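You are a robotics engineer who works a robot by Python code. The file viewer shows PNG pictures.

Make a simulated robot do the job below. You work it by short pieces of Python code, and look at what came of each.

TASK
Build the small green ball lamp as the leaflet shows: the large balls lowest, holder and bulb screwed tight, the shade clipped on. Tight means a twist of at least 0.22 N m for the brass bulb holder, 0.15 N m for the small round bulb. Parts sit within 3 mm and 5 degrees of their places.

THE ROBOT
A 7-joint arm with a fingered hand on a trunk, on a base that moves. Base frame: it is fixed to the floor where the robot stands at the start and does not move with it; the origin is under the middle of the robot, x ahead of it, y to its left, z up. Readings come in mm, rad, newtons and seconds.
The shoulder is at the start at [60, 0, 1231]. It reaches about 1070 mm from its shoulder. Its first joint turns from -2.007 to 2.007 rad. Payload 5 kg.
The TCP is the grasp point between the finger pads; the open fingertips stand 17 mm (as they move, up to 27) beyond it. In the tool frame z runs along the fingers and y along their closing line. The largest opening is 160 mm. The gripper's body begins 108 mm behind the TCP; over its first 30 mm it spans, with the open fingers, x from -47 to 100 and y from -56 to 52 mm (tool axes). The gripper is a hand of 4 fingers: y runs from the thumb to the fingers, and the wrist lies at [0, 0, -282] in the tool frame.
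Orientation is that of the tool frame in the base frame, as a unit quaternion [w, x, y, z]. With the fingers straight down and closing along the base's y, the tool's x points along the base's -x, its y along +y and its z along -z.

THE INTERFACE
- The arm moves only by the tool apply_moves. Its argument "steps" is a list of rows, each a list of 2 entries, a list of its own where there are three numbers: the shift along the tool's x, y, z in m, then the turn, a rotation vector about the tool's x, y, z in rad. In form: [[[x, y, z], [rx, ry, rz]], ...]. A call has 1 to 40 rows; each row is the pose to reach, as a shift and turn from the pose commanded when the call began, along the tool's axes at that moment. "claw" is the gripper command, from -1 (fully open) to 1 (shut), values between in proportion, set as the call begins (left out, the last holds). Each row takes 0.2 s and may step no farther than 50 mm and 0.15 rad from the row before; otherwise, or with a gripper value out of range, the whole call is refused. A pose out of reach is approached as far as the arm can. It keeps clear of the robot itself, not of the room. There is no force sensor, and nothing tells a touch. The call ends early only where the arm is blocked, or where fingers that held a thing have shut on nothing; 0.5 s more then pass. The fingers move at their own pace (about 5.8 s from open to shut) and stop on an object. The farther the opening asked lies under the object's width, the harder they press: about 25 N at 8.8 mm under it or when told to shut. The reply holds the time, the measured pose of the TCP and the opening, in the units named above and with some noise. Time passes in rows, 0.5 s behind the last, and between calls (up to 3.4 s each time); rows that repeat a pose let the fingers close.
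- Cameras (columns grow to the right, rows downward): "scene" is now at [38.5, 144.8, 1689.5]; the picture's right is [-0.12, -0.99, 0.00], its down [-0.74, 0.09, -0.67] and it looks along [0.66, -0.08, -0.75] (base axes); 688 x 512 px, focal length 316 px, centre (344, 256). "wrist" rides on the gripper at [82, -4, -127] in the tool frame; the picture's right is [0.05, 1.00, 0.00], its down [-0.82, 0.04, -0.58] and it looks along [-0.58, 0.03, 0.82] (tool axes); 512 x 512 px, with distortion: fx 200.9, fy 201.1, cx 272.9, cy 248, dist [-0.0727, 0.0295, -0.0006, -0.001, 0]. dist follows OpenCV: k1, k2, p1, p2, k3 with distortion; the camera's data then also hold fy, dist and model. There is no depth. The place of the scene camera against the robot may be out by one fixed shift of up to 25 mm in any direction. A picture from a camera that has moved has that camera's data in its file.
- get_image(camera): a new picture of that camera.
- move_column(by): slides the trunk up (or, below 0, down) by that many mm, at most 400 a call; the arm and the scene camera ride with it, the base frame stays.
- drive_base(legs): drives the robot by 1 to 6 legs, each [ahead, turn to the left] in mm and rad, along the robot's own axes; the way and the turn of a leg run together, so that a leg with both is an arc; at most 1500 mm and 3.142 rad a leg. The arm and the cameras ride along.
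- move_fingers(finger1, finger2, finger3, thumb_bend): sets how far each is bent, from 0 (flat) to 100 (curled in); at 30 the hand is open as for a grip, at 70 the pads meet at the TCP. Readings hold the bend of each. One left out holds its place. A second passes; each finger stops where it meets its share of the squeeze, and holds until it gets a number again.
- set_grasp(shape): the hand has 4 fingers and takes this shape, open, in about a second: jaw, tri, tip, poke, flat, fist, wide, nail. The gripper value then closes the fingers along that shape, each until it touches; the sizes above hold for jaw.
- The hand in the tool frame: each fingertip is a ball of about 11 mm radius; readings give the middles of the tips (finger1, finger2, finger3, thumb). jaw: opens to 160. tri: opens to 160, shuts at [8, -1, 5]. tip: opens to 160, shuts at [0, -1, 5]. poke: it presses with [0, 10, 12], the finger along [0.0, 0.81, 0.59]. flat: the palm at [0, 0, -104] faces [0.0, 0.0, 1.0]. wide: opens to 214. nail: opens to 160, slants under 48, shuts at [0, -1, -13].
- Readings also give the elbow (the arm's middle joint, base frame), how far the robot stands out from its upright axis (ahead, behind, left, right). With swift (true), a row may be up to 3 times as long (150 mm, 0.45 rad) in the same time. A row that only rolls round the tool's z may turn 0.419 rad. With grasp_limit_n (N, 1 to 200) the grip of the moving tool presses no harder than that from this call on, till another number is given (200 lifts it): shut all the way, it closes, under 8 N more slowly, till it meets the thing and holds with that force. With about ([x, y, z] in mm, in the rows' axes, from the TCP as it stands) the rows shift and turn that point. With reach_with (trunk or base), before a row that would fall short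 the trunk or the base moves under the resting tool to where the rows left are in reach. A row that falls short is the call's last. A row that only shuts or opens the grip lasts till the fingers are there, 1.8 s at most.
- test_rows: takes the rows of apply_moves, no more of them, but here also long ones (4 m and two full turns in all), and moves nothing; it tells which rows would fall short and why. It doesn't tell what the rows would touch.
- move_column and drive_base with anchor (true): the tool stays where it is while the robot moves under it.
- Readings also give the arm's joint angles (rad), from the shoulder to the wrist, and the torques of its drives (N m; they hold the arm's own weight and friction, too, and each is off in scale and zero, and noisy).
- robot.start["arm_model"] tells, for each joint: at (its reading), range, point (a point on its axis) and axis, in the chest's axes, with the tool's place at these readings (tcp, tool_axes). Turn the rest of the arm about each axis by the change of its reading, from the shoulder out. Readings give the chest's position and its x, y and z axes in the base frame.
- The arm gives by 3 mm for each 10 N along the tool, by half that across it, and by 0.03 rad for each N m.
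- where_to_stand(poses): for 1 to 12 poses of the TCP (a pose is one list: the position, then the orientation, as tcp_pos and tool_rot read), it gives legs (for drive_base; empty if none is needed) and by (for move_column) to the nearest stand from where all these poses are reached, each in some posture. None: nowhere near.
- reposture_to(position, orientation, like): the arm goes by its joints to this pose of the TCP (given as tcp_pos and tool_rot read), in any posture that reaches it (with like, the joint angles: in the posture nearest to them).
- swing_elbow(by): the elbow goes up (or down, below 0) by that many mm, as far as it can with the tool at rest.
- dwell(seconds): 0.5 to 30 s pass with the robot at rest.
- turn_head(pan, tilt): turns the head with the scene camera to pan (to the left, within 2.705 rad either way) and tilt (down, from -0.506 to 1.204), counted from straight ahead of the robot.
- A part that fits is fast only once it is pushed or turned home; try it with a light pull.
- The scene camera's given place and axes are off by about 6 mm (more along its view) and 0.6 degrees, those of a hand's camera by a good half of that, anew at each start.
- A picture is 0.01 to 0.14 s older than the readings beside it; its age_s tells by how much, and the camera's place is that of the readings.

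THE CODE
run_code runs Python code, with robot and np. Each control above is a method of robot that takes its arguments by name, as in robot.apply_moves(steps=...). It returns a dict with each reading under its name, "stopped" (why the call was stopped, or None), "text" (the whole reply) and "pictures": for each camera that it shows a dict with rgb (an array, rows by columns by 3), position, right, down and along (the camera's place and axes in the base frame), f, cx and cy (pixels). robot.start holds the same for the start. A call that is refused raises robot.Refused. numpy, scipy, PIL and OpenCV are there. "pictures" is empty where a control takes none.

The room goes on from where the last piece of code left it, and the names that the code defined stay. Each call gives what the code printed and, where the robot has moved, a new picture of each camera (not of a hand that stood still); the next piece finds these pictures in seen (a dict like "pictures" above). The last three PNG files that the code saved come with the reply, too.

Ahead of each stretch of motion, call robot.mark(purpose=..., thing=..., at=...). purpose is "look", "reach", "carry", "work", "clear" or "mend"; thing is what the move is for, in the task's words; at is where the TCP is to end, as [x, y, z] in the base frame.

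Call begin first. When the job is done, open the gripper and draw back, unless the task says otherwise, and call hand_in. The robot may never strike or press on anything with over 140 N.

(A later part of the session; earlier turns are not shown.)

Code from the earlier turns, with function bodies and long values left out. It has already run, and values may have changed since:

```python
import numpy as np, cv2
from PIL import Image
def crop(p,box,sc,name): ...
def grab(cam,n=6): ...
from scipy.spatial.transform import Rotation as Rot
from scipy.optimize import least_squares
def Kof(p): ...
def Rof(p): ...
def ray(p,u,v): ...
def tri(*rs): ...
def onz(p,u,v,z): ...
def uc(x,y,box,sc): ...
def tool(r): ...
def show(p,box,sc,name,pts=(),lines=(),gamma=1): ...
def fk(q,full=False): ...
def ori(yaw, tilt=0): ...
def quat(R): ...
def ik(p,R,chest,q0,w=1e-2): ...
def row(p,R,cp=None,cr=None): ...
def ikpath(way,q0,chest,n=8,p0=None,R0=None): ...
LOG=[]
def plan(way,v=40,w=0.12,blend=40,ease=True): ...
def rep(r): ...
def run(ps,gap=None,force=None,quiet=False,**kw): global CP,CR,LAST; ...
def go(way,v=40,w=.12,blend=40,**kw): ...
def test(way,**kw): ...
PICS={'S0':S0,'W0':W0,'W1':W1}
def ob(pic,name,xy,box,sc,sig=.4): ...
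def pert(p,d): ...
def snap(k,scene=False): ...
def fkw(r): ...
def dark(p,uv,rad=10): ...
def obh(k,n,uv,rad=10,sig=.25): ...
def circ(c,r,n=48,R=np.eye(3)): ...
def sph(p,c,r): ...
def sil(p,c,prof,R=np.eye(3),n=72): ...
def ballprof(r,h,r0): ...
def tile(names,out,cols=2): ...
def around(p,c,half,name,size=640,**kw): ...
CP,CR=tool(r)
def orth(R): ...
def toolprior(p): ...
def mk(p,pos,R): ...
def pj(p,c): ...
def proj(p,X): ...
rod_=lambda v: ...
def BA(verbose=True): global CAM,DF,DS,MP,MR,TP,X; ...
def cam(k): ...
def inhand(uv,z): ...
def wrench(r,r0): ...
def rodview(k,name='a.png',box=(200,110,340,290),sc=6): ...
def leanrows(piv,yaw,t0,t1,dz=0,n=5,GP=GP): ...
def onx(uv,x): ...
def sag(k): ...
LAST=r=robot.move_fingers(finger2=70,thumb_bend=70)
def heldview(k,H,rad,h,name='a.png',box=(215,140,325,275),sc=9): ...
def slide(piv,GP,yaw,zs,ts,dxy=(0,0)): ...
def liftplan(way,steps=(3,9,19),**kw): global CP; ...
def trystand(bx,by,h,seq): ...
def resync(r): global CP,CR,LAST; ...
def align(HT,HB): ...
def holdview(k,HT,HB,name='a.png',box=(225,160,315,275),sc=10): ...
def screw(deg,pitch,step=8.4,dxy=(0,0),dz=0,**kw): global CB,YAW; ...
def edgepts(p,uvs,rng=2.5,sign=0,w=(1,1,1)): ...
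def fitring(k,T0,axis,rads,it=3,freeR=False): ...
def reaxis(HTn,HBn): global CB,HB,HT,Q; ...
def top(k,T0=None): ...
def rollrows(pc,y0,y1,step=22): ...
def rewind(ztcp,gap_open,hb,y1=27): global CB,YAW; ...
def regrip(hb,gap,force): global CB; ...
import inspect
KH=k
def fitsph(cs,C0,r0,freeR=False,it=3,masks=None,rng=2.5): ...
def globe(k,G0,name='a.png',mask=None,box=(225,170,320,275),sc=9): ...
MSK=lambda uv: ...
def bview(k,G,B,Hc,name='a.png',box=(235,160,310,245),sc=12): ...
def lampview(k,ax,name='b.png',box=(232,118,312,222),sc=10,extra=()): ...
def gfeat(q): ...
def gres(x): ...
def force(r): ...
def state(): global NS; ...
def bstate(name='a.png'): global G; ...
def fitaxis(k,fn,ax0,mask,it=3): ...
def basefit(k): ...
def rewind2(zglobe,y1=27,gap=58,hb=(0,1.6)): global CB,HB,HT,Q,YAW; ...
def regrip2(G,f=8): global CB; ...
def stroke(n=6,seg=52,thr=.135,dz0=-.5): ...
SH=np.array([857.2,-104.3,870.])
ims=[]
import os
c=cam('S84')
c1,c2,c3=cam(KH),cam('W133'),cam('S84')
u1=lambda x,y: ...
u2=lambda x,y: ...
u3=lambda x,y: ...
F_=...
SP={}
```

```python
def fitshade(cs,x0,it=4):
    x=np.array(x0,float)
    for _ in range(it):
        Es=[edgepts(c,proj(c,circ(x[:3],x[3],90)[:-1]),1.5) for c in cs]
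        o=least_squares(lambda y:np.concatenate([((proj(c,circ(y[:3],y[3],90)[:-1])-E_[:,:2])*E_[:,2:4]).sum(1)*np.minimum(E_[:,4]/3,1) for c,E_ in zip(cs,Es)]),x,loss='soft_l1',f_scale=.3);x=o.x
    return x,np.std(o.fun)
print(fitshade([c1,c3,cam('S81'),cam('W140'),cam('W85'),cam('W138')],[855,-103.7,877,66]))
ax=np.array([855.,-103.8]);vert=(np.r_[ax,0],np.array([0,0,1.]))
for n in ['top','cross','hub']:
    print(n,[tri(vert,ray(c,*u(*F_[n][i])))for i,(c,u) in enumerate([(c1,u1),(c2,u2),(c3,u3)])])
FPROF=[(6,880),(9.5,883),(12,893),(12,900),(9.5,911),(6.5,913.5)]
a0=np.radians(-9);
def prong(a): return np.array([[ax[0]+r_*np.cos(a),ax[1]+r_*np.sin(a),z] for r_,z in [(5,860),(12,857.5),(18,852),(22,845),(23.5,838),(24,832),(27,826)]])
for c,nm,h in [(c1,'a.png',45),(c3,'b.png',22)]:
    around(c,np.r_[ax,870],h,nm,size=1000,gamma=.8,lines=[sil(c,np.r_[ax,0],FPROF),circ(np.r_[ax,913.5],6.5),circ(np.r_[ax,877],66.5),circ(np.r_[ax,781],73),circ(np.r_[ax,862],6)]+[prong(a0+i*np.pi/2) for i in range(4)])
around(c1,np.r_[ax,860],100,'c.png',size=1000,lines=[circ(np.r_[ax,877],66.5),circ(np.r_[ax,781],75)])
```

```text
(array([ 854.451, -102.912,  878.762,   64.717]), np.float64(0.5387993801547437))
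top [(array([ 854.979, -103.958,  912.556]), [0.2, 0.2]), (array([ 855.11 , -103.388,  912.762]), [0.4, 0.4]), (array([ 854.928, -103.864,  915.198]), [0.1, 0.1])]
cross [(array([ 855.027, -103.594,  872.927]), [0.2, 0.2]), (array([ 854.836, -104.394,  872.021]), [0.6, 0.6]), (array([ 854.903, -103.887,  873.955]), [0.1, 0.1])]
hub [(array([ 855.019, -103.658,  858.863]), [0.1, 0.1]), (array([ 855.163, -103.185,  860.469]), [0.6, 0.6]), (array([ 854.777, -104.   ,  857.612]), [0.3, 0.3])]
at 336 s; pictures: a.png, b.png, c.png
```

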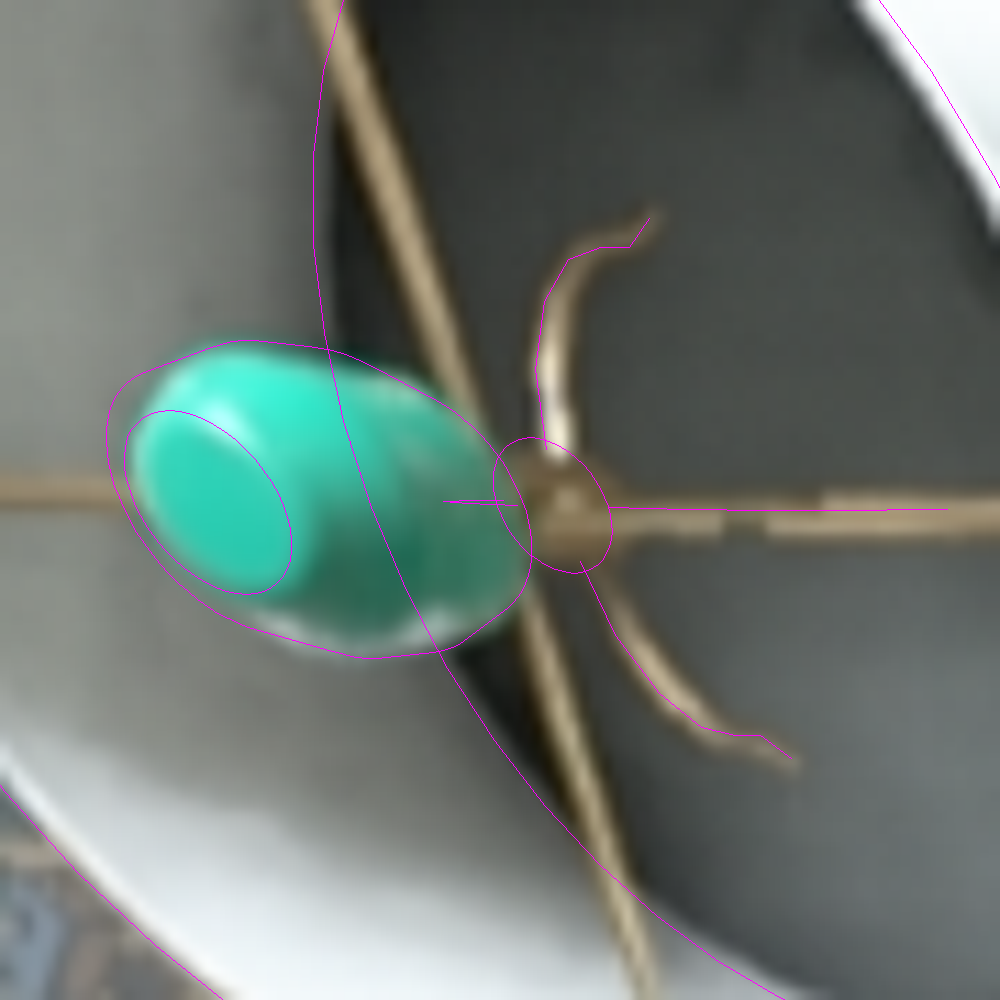

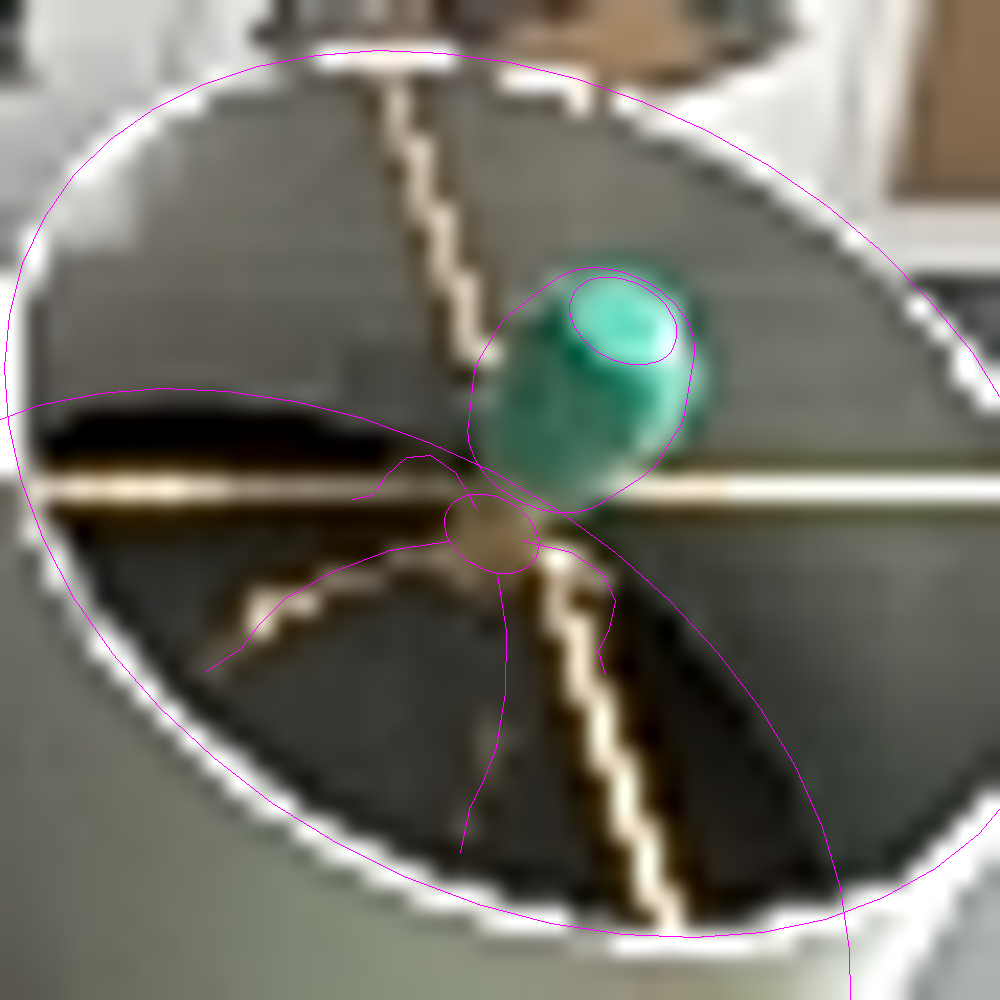

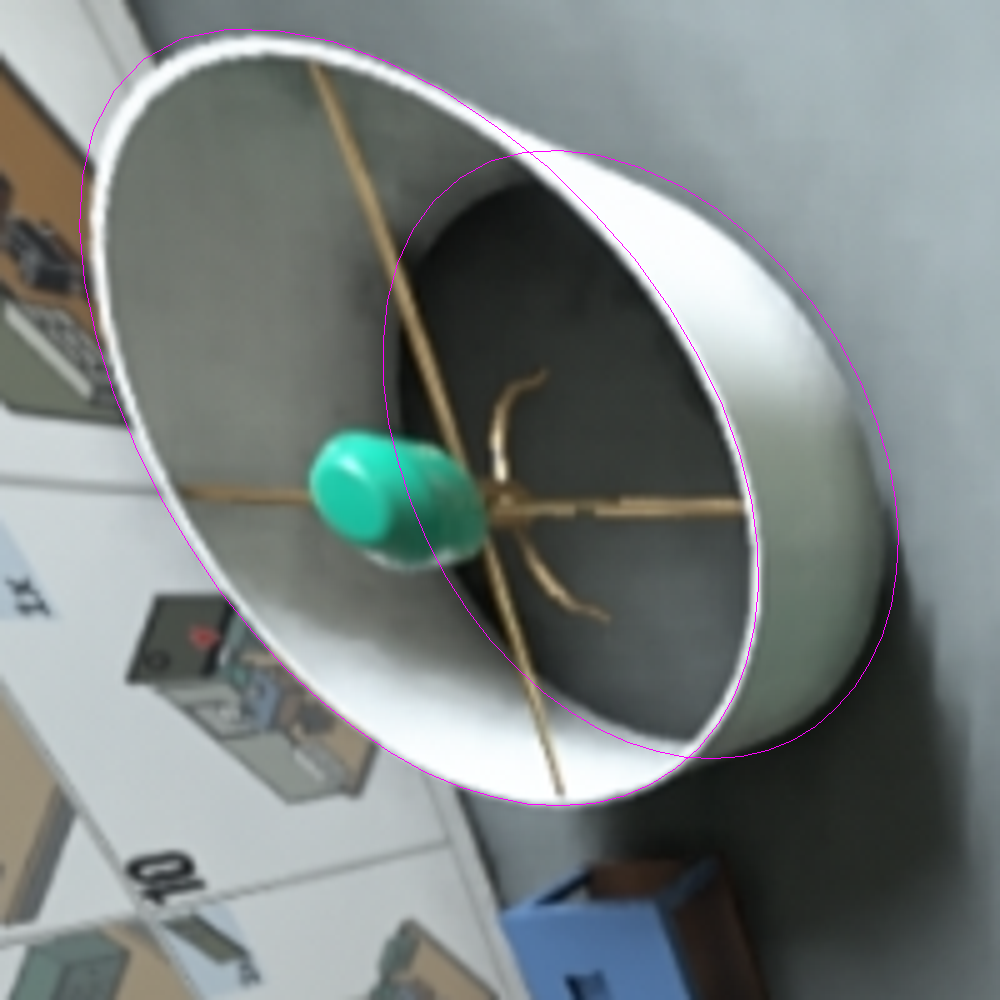

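```python
robot.mark(purpose='clear',thing='small round bulb',at=[700,0,1125])
run([(CP,CR)],gap=58,force=10,quiet=True)
k=state();KB=k;G=globe(k,np.array([0,3.3,2.]),name='b.png');print(basefit(k))
P_,R,_=toolprior(PICS[k]);GLOBE=P_+R@G
assert LAST['finger_gap']>54
FIN=np.array([855.,-103.6,895.5]);RS=ori(-109)
pg=FIN+[0,0,3.5]-RS@np.array([0,1.5,0])-np.array([1,-.4,2.8])
robot.mark(purpose='reach',thing='shade',at=[855,-104,899])
way=[(CP+[0,0,72],RS),(np.r_[pg[:2],1115],RS),(pg+[0,0,22],RS)]
rows=plan(way,v=36,blend=40)+[(pg+[0,0,10],RS),(pg+[0,0,3],RS),(pg,RS)]
print(robot.test_rows(steps=[row(*a) for a in rows])['text'].split('\n')[0]);print(np.array([a[0] for a in rows]).round(0))
run(rows,gap=48)
snap(87)
def shadelines(c,F,R=np.eye(3),prongs=True,a0=np.radians(-9)):
    T=lambda z:F+R@np.array([0,0,z-896.])
    L=[sil(c,F,[(r_,z-896) for r_,z in FPROF],R),circ(T(912.5),6.5,R=R),circ(T(877),65,R=R),circ(T(781),70.5,R=R)]
    if prongs: L+=[F+(prong(a0+i*np.pi/2)-np.r_[ax,896])@R.T for i in range(4)]
    return L
FPROF=[(6,880),(9,883),(11.2,890),(12,896),(11.2,902),(8.8,910),(6.5,912.5)]
c=cam('W87');show(c,(170,120,380,330),5,'a.png',lines=shadelines(c,FIN+[0,0,.5]),gamma=.8)
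```

```text
W147 t 337.5 yaw -109 B [ 699.6   -0.1 1012.2] sag [ 0.6 -0.2  3.1] F [-0.2 -0.2  1. ] tau7 -0.04 q [-1.433, -0.082, -2.094, 2.386, -0.326, 0.834, -0.499] twist err -0.002 tips [[29.8, 38.7, 5.7], [-0.2, 39.6, 6.8], [-29.5, 39.1, 5.9], [0.0, -41.2, 4.0]]
W147 in tool [0.679 4.142 2.127] 0.4 world [ 700.992    0.219 1061.117] sag [ 0.597 -0.207  3.141]
(array([700.711,  -0.4  ]), np.float64(0.43))
every row is in reach
[[ 696.    1. 1074.]
 [ 697.    0. 1109.]
 [ 711.   -8. 1127.]
 [ 737.  -26. 1128.]
 [ 767.  -46. 1124.]
 [ 797.  -65. 1121.]
 [ 826.  -85. 1118.]
 [ 846.  -98. 1104.]
 [ 853. -103. 1075.]
 [ 853. -103. 1040.]
 [ 853. -103. 1004.]
 [ 853. -103.  968.]
 [ 853. -103.  932.]
 [ 853. -103.  918.]
 [ 853. -103.  906.]
 [ 853. -103.  899.]
 [ 853. -103.  896.]]
t 339.6 stop None tcp [ 816.1  -79.3 1123.3] err [-36.482  23.412 227.1  ] rot err [-0.002 -0.001 -0.001] gap 48.8 bend [58.0, 58.0, 58.0, 58.0]
  tips [[28.8, 33.4, 5.9], [-0.2, 34.5, 6.5], [-30.3, 33.9, 6.2], [0.7, -35.8, 3.9]] 
  q [-1.963, -0.314, -2.524, 1.906, -0.532, 1.159, -0.478] tau [-0.32, 14.02, 3.87, -9.47, -0.03, 0.04, 0.07] chest [378.8, 229.1, 1231.6] elbow [513.3, 93.5, 1586.9]
cam in read tool [  81.808   -4.195 -126.902] in cmd [  92.218  -46.435 -353.9  ]
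at 340 s; pictures: scene, wrist, b.png, a.png
```

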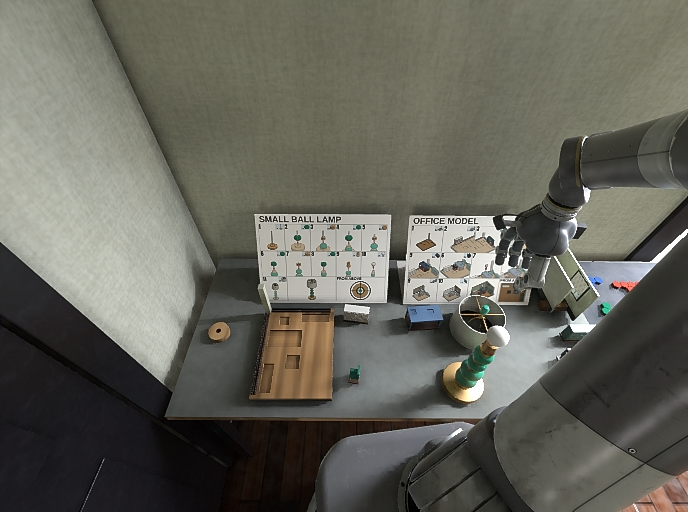

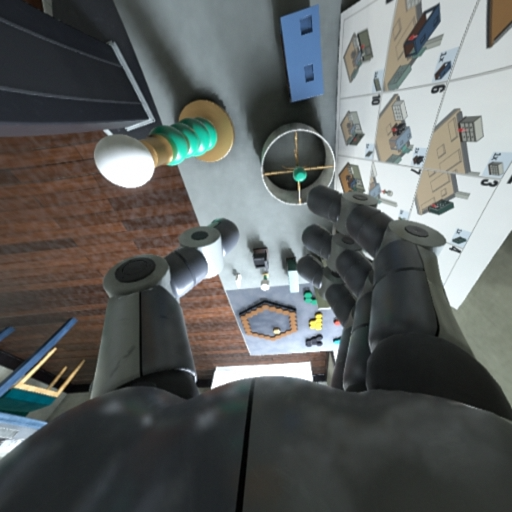

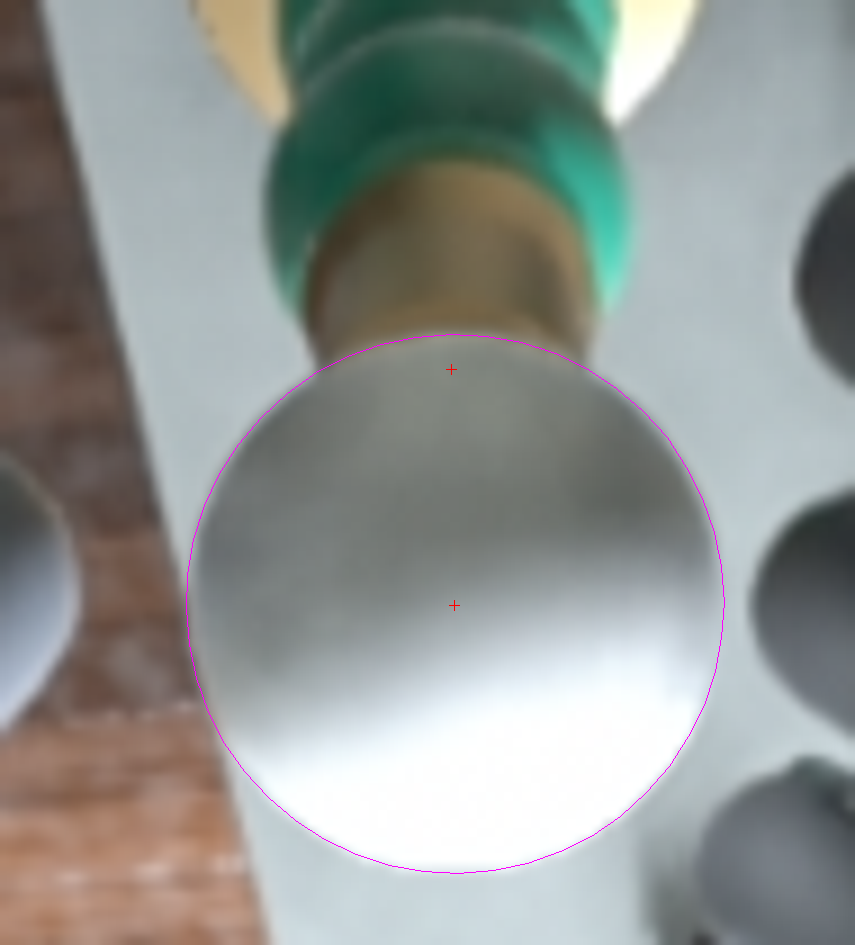

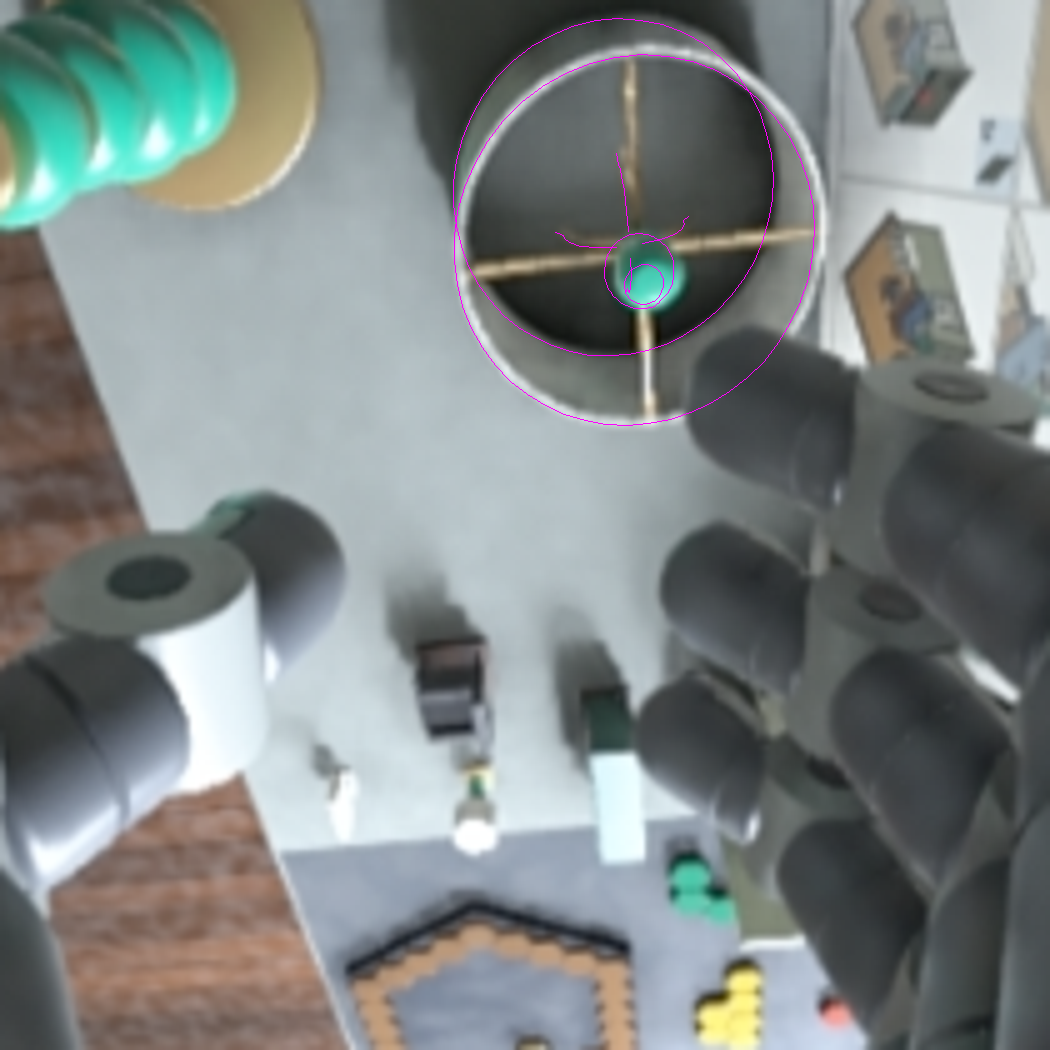

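```python
q0=np.array(LAST['joint angles']);A_=np.array(LAST['chest axes']).T;C_=np.array(LAST['chest position'])
def ik(p,R,like):
    def f(q):
        a,B=fk(q);return np.r_[C_+A_@a-p,300*Rot.from_matrix(A_@B@R.T).as_rotvec(),.3*(q-like)]
    return least_squares(f,like).x
for z in (1120,1050,990):
  for like in ([1.0,.45,.4,1.9,-.4,.9,-.5],[.65,.45,0,1.9,-.2,.9,-.5]):
    q1=ik(np.r_[pg[:2],z],RS,np.array(like));print(z,q1.round(2))
    for a in np.linspace(0,1,9):
        p,R=fk(q0+a*(q1-q0));p=C_+A_@p;R=A_@R;print('   ',p.round(0),np.degrees(np.arccos(-R[2,2])).round(0),np.linalg.norm(p-GLOBE).round(0))
```

```text
1120 [ 0.95  0.39  0.39  1.77 -0.5   1.19 -0.53]
code122:10: RuntimeWarning: invalid value encountered in arccos
  p,R=fk(q0+a*(q1-q0));p=C_+A_@p;R=A_@R;print('   ',p.round(0),np.degrees(np.arccos(-R[2,2])).round(0),np.linalg.norm(p-GLOBE).round(0))
    [ 816.  -80. 1124.] nan 153.0
    [ 825.  -94. 1194.] 8.0 204.0
    [ 828. -100. 1251.] 15.0 250.0
    [ 832. -100. 1282.] 19.0 276.0
    [ 840.  -99. 1281.] 20.0 278.0
    [ 848. -101. 1250.] 19.0 260.0
    [ 851. -105. 1201.] 15.0 230.0
    [ 851. -105. 1151.] 9.0 204.0
    [ 853. -103. 1120.] nan 192.0
1120 [ 0.64  0.37  0.01  1.77 -0.33  1.18 -0.66]
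    [ 816.  -80. 1124.] nan 153.0
    [ 825.  -92. 1189.] 8.0 201.0
    [ 828.  -99. 1244.] 14.0 244.0
    [ 832.  -99. 1277.] 17.0 272.0
    [ 840.  -98. 1283.] 19.0 279.0
    [ 848.  -99. 1261.] 17.0 267.0
    [ 853. -102. 1218.] 14.0 242.0
    [ 854. -104. 1166.] 8.0 213.0
    [ 853. -103. 1120.] nan 192.0
1050 [ 0.93  0.48  0.36  1.83 -0.49  1.01 -0.44]
    [ 816.  -80. 1124.] nan 153.0
    [ 826.  -96. 1195.] 9.0 207.0
    [ 831. -103. 1251.] 16.0 252.0
    [ 838. -105. 1276.] 21.0 276.0
    [ 848. -107. 1264.] 23.0 272.0
    [ 854. -112. 1219.] 22.0 247.0
    [ 854. -116. 1155.] 17.0 214.0
    [ 850. -113. 1091.] 10.0 189.0
    [ 853. -103. 1050.] nan 184.0
1050 [ 0.65  0.46  0.01  1.83 -0.27  1.   -0.6 ]
    [ 816.  -80. 1124.] nan 153.0
    [ 827.  -93. 1190.] 9.0 203.0
    [ 833. -100. 1244.] 15.0 247.0
    [ 840. -101. 1272.] 20.0 272.0
    [ 850. -102. 1268.] 21.0 275.0
    [ 858. -106. 1233.] 20.0 256.0
    [ 860. -111. 1175.] 16.0 225.0
    [ 856. -111. 1108.] 9.0 197.0
    [ 853. -103. 1050.] nan 184.0
990 [ 0.89  0.58  0.32  1.86 -0.48  0.87 -0.37]
    [ 816.  -80. 1124.] nan 153.0
    [ 828.  -99. 1198.] 10.0 211.0
    [ 835. -108. 1254.] 18.0 258.0
    [ 844. -111. 1275.] 24.0 281.0
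    [ 856. -116. 1255.] 26.0 274.0
    [ 862. -124. 1198.] 25.0 245.0
    [ 858. -128. 1119.] 20.0 211.0
    [ 850. -121. 1041.] 11.0 193.0
    [ 853. -103.  990.] nan 197.0
990 [ 0.65  0.56  0.01  1.86 -0.23  0.85 -0.56]
    [ 816.  -80. 1124.] nan 153.0
    [ 830.  -95. 1194.] 10.0 208.0
    [ 838. -103. 1248.] 17.0 254.0
    [ 848. -105. 1273.] 22.0 279.0
    [ 861. -107. 1261.] 24.0 277.0
    [ 869. -114. 1213.] 23.0 254.0
    [ 868. -121. 1140.] 18.0 221.0
    [ 859. -118. 1058.] 10.0 198.0
    [ 853. -103.  990.] nan 197.0
at 340 s; pictures: none, as the robot has not moved
```

```python
qq=Rot.from_matrix(RS).as_quat();pt=np.r_[pg[:2],995]
r=robot.reposture_to(position=[float(v) for v in pt],orientation=[float(v) for v in np.r_[qq[3],qq[:3]]],like=[.85,.56,.26,1.86,-.42,.87,-.42])
CP=pt.copy();CR=RS.copy();LAST=r;LOG.append((CP.copy(),CR.copy(),r));rep(r);print(r['text'])
_run0=run
def run(ps,**kw):
    r=_run0(ps,**kw)
    if 'out of reach' in r['text']: print(r['text']);raise RuntimeError('short')
    return r
snap(88);c=cam('W88');print(toolprior(PICS['W88'])[0]-CP)
print(fitshade([c],[855,-103.5,877,65]),fitshade([c,c1,cam('W87'),cam('W140'),cam('W85')],[855,-103.5,877,65]))
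show(c,(200,110,345,255),7,'a.png',lines=shadelines(c,FIN+[0,0,.5]),gamma=.8)
```

```text
t 348.5 stop None tcp [ 853.4 -103.2  995.5] err [ 0.818 -0.488  0.5  ] rot err [-0.001  0.002  0.003] gap 48.8 bend [58.0, 58.0, 58.0, 58.0]
  tips [[28.8, 33.4, 5.9], [-0.2, 34.5, 6.5], [-30.3, 33.9, 6.2], [0.7, -35.8, 3.9]] 
  q [0.824, 0.56, 0.23, 1.854, -0.414, 0.873, -0.426] tau [-0.38, -15.95, 1.76, -8.58, -0.08, 0.0, -0.02] chest [379.0, 229.1, 1231.4] elbow [599.7, 54.4, 1540.7]
t: 348.5
tcp_pos: [853.4, -103.2, 995.5]
tool_rot: [0.0, 0.813, 0.582, -0.001]
finger_gap: 48.8
shape: jaw
bend: [58.0, 58.0, 58.0, 58.0]
fingertips: [[28.8, 33.4, 5.9], [-0.2, 34.5, 6.5], [-30.3, 33.9, 6.2], [0.7, -35.8, 3.9]]
joint angles: [0.824, 0.56, 0.23, 1.854, -0.414, 0.873, -0.426]
joint torques: [-0.38, -15.95, 1.76, -8.58, -0.08, 0.0, -0.02]
elbow: [599.7, 54.4, 1540.7]
trunk travel left (down, up): [-840.0, 150.0]
robot x, y, heading: [381.2, 228.2, -0.038]
stands out: [573.0, 302.0, 345.0, 382.0]
chest position: [379.0, 229.1, 1231.4]
chest axes: [[0.9994, -0.0341, 0.0], [0.0341, 0.9994, 0.0], [0.0, 0.0, 1.0]]
head pan, tilt: [-0.119, 0.841]
cam in read tool [  81.444   -5.135 -127.727] in cmd [  81.438   -4.331 -128.1  ]
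[-0.179 -0.565  0.592]
(array([ -1208.254,  -7873.883, -23900.689,   6589.705]), np.float64(0.48224224547173133)) (array([ 857.673, -103.262,  873.544,   65.836]), np.float64(0.5729749252353032))
at 349 s; pictures: scene, wrist, a.png
```

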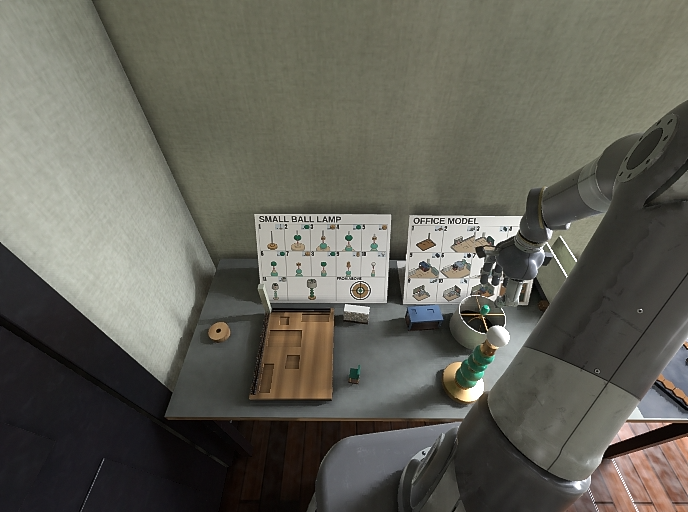

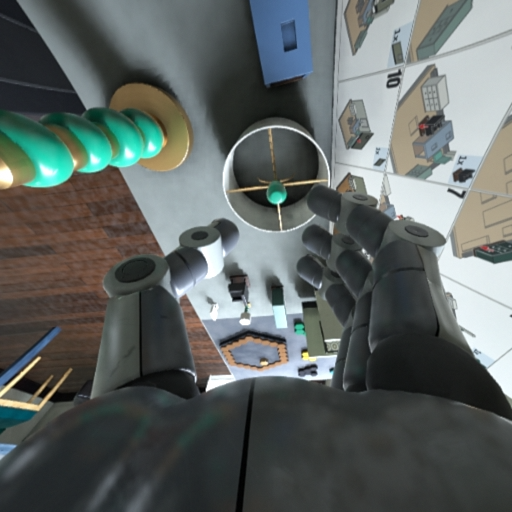

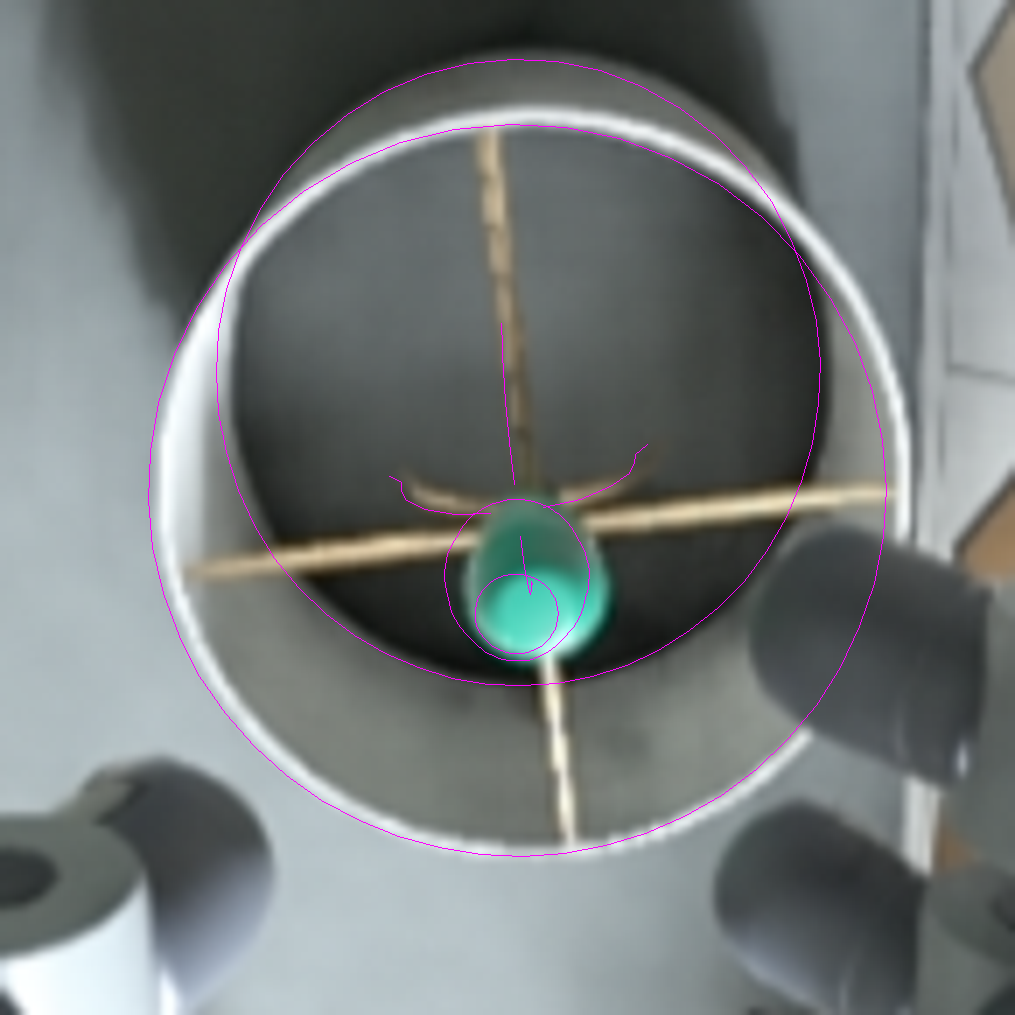

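```python
u4=lambda x,y:uc(x,y,(200,110),7)
tp_=tri(ray(c,*u4(536,611)),ray(c1,*u1(398,540)),ray(c2,*u2(455,673)));cr_=tri(ray(c,*u4(533,530)),ray(c1,*u1(548,546)),ray(c2,*u2(545,533)));print(tp_,cr_)
FIN=np.r_[(tp_[0][:2]+cr_[0][:2])/2,tp_[0][2]-16.5];print(FIN)
show(c,(200,110,345,255),6,'b.png',lines=shadelines(c,FIN),gamma=.8)
around(c1,FIN-[0,0,20],45,'c.png',size=900,gamma=.8,lines=shadelines(c1,FIN))
assert np.linalg.norm(FIN-[858,-104,892])<3
pg=FIN+[0,0,4]-RS@np.array([0,1.8,0])-np.array([.3,-.5,1.3])
go([(pg,RS)],v=26,gap=40)
snap(89);c=cam('W89');P_,R,_=toolprior(PICS['W89']);print(P_-CP,R.T@(FIN-P_))
show(c,(170,125,380,320),5,'a.png',lines=shadelines(c,FIN),gamma=.8)
```

```text
(array([ 857.699, -104.397,  909.338]), [0.7, 0.4, 0.7]) (array([ 857.386, -104.866,  868.724]), [0.5, 1.2, 0.9])
[ 857.543 -104.632  892.838]
t 350.1 stop None tcp [ 855.6 -102.7  897.1] err [0.059 0.846 1.562] rot err [-0.001  0.004  0.001] gap 38.5 bend [60.0, 60.0, 60.0, 61.0]
  tips [[31.1, 29.4, 5.5], [0.1, 30.2, 6.6], [-30.4, 29.9, 6.8], [0.1, -33.5, 5.0]] 
  q [0.796, 0.752, 0.202, 1.84, -0.435, 0.67, -0.304] tau [-0.69, -18.01, 2.4, -6.54, -0.1, 0.0, 0.08] chest [379.1, 229.0, 1231.5] elbow [640.5, 14.6, 1490.6]
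cam in read tool [  82.089   -3.63  -125.859] in cmd [  83.169   -3.403 -127.262]
[0.47  0.491 1.034] [-0.985  1.976  3.729]
at 350 s; pictures: scene, wrist, b.png, c.png, a.png
```

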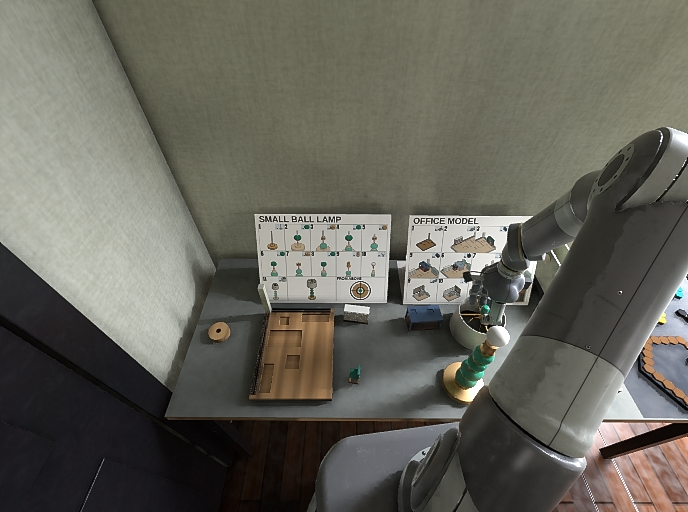

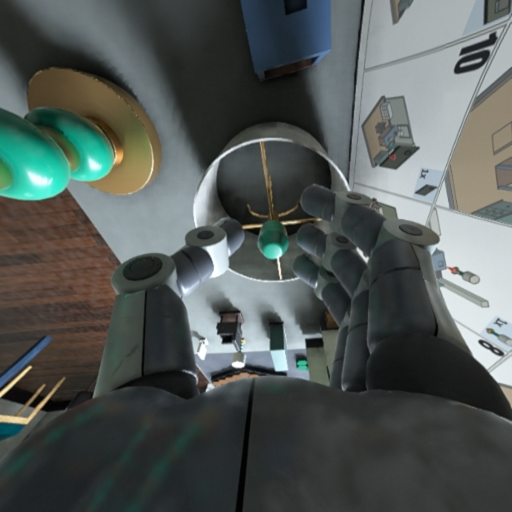

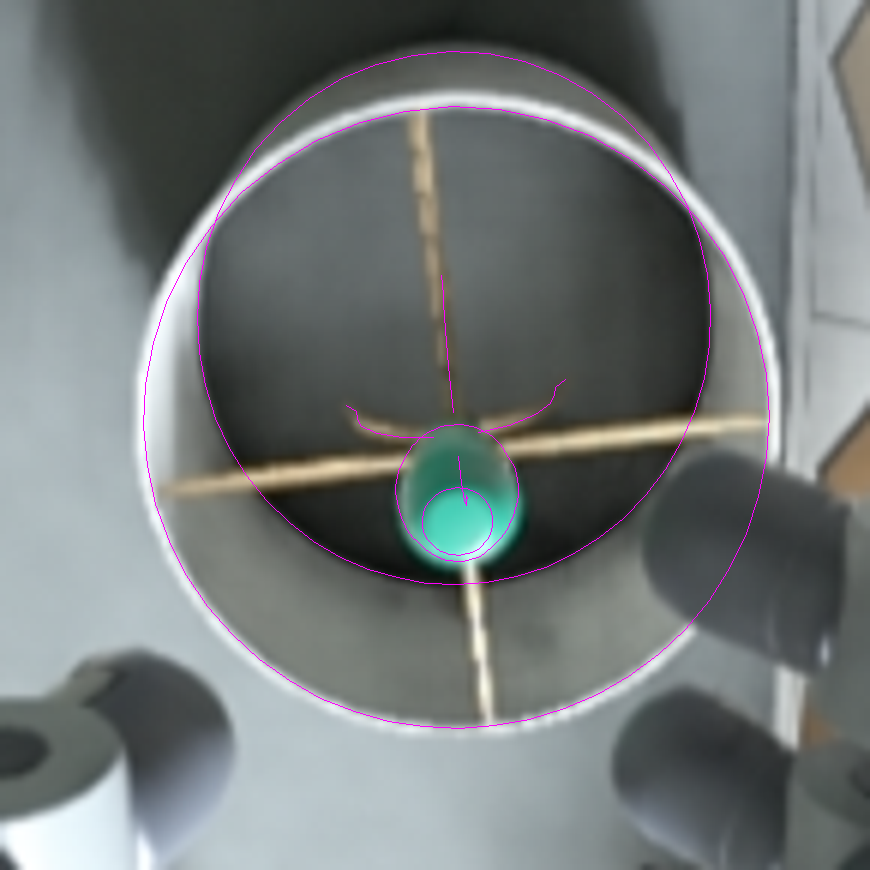

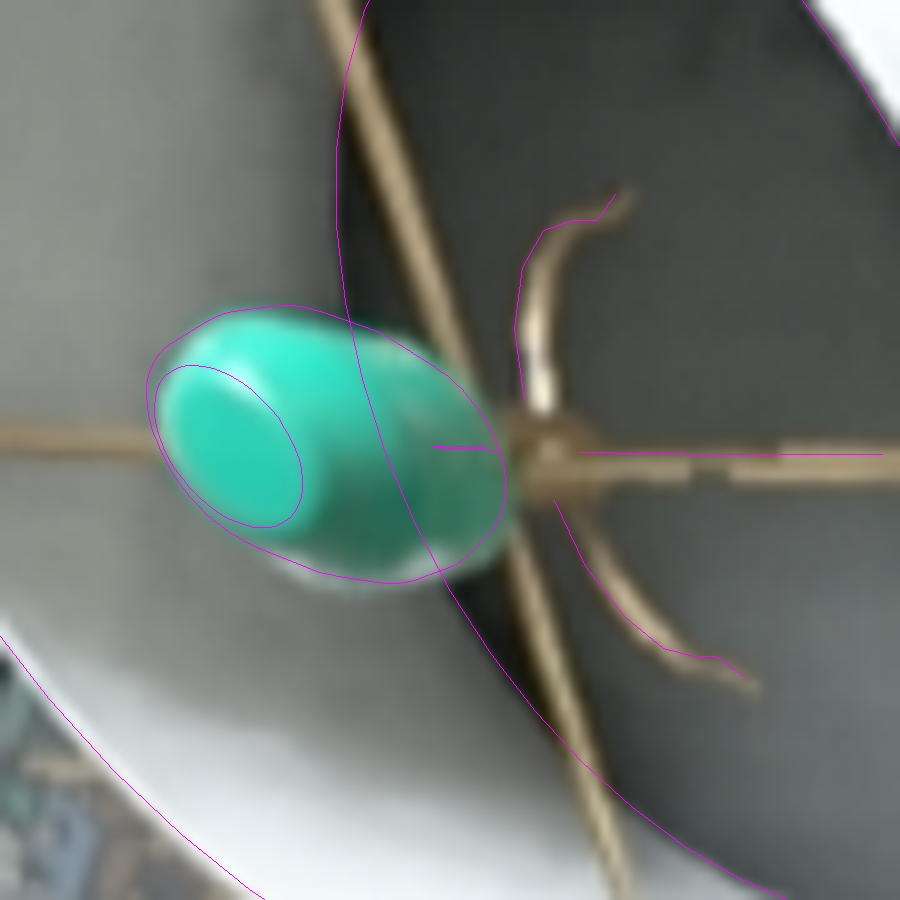

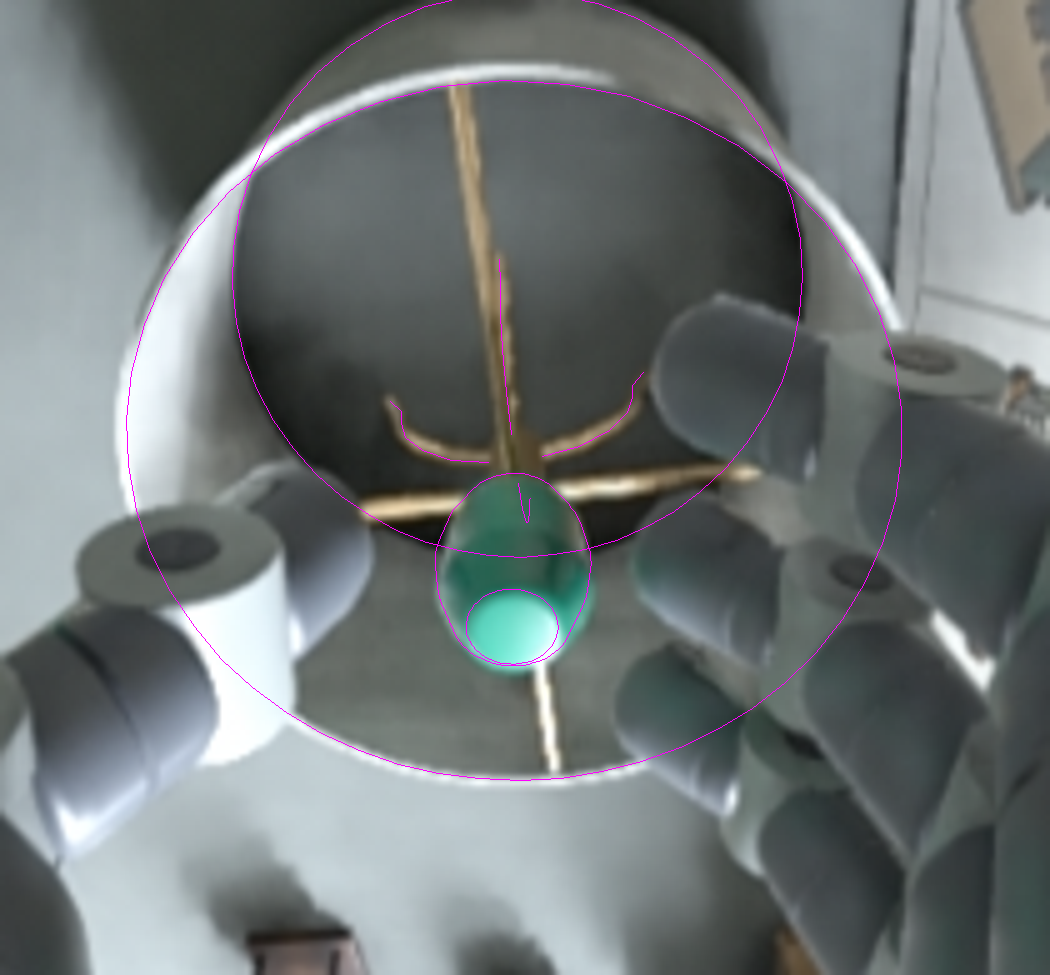

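```python
c5=cam('W89');show(c5,(240,205,310,270),14,'a.png',gamma=.7)
u5=lambda x,y:uc(x,y,(170,125),5)
print(tri(ray(c5,*u5(514,632)),ray(cam('W88'),*u4(536,611)),ray(c1,*u1(398,540)),ray(c2,*u2(455,673))))
print(tri(ray(c5,*u5(513,495)),ray(cam('W88'),*u4(533,530)),ray(c1,*u1(548,546)),ray(c2,*u2(545,533))))
# side-on views of the knob from earlier
out=[]
for kk in PICS:
    if kk[0]=='W' and 'r' in PICS[kk]:
        cc=cam(kk);d=FIN-cc['position'];D=np.linalg.norm(d);uv=proj(cc,FIN)[0]
        if d@cc['along']>.5*D and 15<uv[0]<497 and 15<uv[1]<380: out.append((round(np.degrees(np.arccos(-d[2]/D))),round(D),kk,uv.round()))
print(sorted(out,key=lambda a:-a[0])[:14])
```

```text
(array([ 857.625, -104.504,  909.731]), [0.6, 0.5, 0.5, 0.9])
(array([ 857.227, -104.914,  869.154]), [0.4, 0.5, 1.2, 0.8])
[(95, 335, 'W3', array([234., 343.])), (95, 336, 'W4', array([235., 343.])), (89, 265, 'W17', array([ 71., 314.])), (88, 349, 'W2', array([239., 314.])), (88, 266, 'W16', array([ 73., 310.])), (80, 268, 'W28', array([ 88., 271.])), (76, 334, 'W5', array([231., 271.])), (73, 404, 'W1', array([245., 268.])), (73, 319, 'W62', array([ 43., 361.])), (64, 273, 'W15', array([ 93., 258.])), (60, 302, 'W45', array([185., 328.])), (59, 263, 'W34', array([ 76., 273.])), (59, 263, 'W35', array([ 76., 272.])), (58, 309, 'W53', array([189., 317.]))]
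at 350 s; pictures: a.png
```

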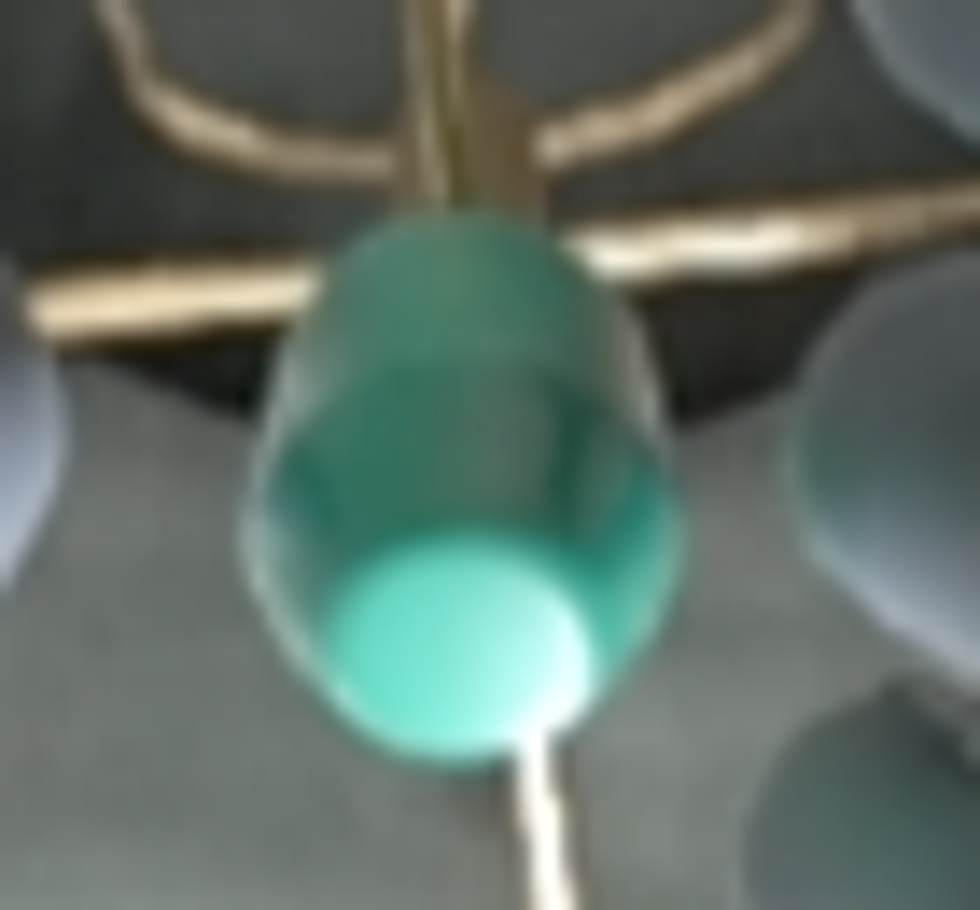

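```python
ims=[]
for kk in ['W3','W17','W16','W28','W62','W15','W34','W2']:
    cc=cam(kk);around(cc,FIN,32,'a.png',size=450,gamma=.8,pts=[FIN,FIN+[0,0,16.5],FIN-[0,0,16]]);ims.append(np.array(Image.open('a.png')))
Image.fromarray(np.vstack([np.hstack(ims[:4]),np.hstack(ims[4:])])).save('a.png')
FP2=[(7.5,877),(9,883),(12,900),(8.5,911),(7,913)]
show(c5,(240,205,310,270),12,'b.png',gamma=.7,lines=[circ(FIN+[0,0,z-896],r_) for r_,z in FP2])
```

```text
at 350 s; pictures: a.png, b.png
```

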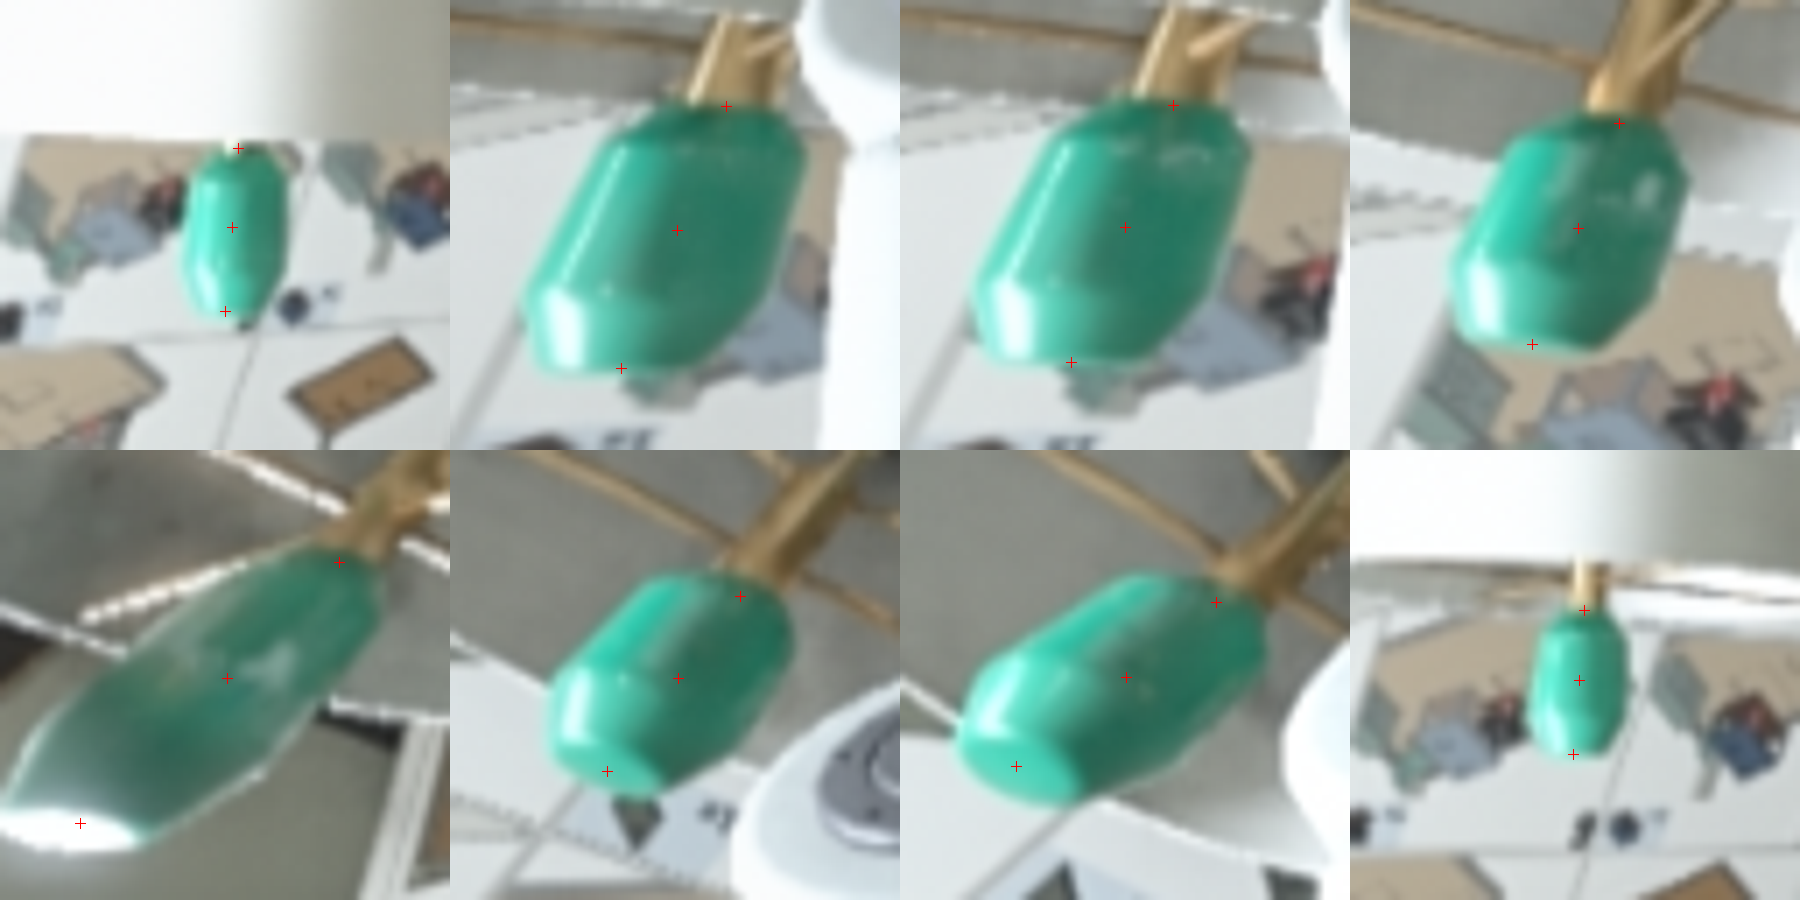

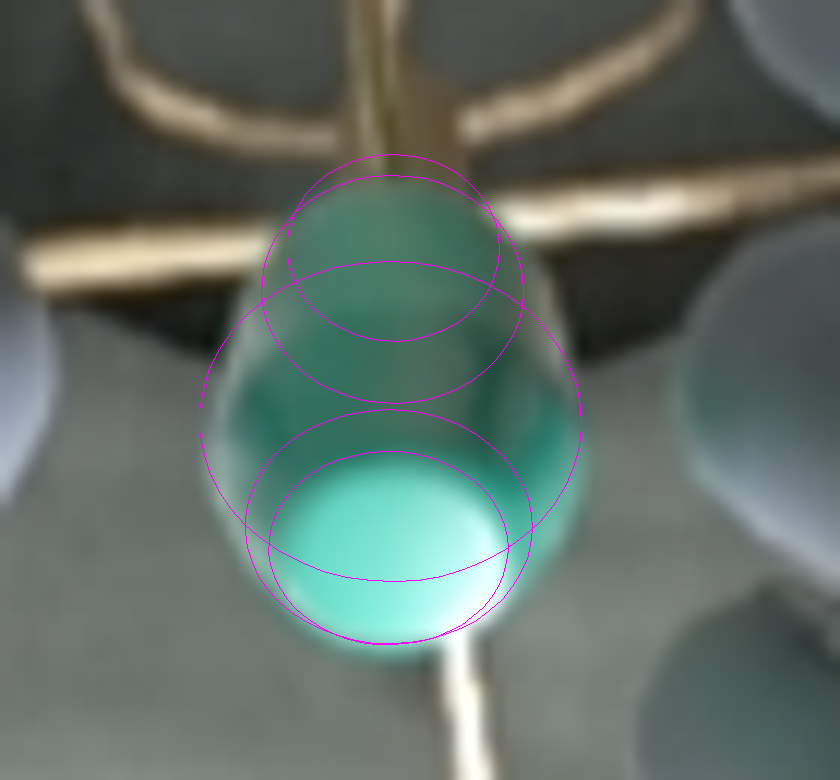

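```python
FPROF=[(6,879.5),(10,885),(11.7,904),(7.5,913)]
pc=CP+CR@np.array([-1.2,.8,0])
run([((CP+pc)/2,CR)]+[(pc,CR)]*5,gap=0,force=18)
snap(90);c=cam('W90');P_,R,_=toolprior(PICS['W90']);print(P_-CP,R.T@(FIN-P_),force(LAST))
show(c,(170,115,380,310),5,'a.png',lines=shadelines(c,FIN),gamma=.8)
```

```text
t 353.0 stop None tcp [ 856.5 -104.5  897.9] err [0.594 0.441 2.362] rot err [-0.002 -0.001  0.003] gap 8.0 bend [74.0, 64.0, 74.0, 67.0]
  tips [[29.8, 1.1, 3.3], [0.0, 24.1, 6.4], [-29.8, -0.7, 2.1], [0.7, -16.0, 3.5]] 
  q [0.801, 0.75, 0.204, 1.841, -0.433, 0.667, -0.307] tau [-0.34, -16.76, 2.25, -6.88, -0.12, -0.13, 0.01] chest [378.9, 229.2, 1231.5] elbow [640.8, 16.4, 1486.9]
cam in read tool [  80.775   -5.06  -126.603] in cmd [  81.514   -5.124 -128.862]
[-0.086  0.017  2.154] [0.844 1.534 4.853] [-0.617  0.617  2.355]
at 353 s; pictures: scene, wrist, a.png
```

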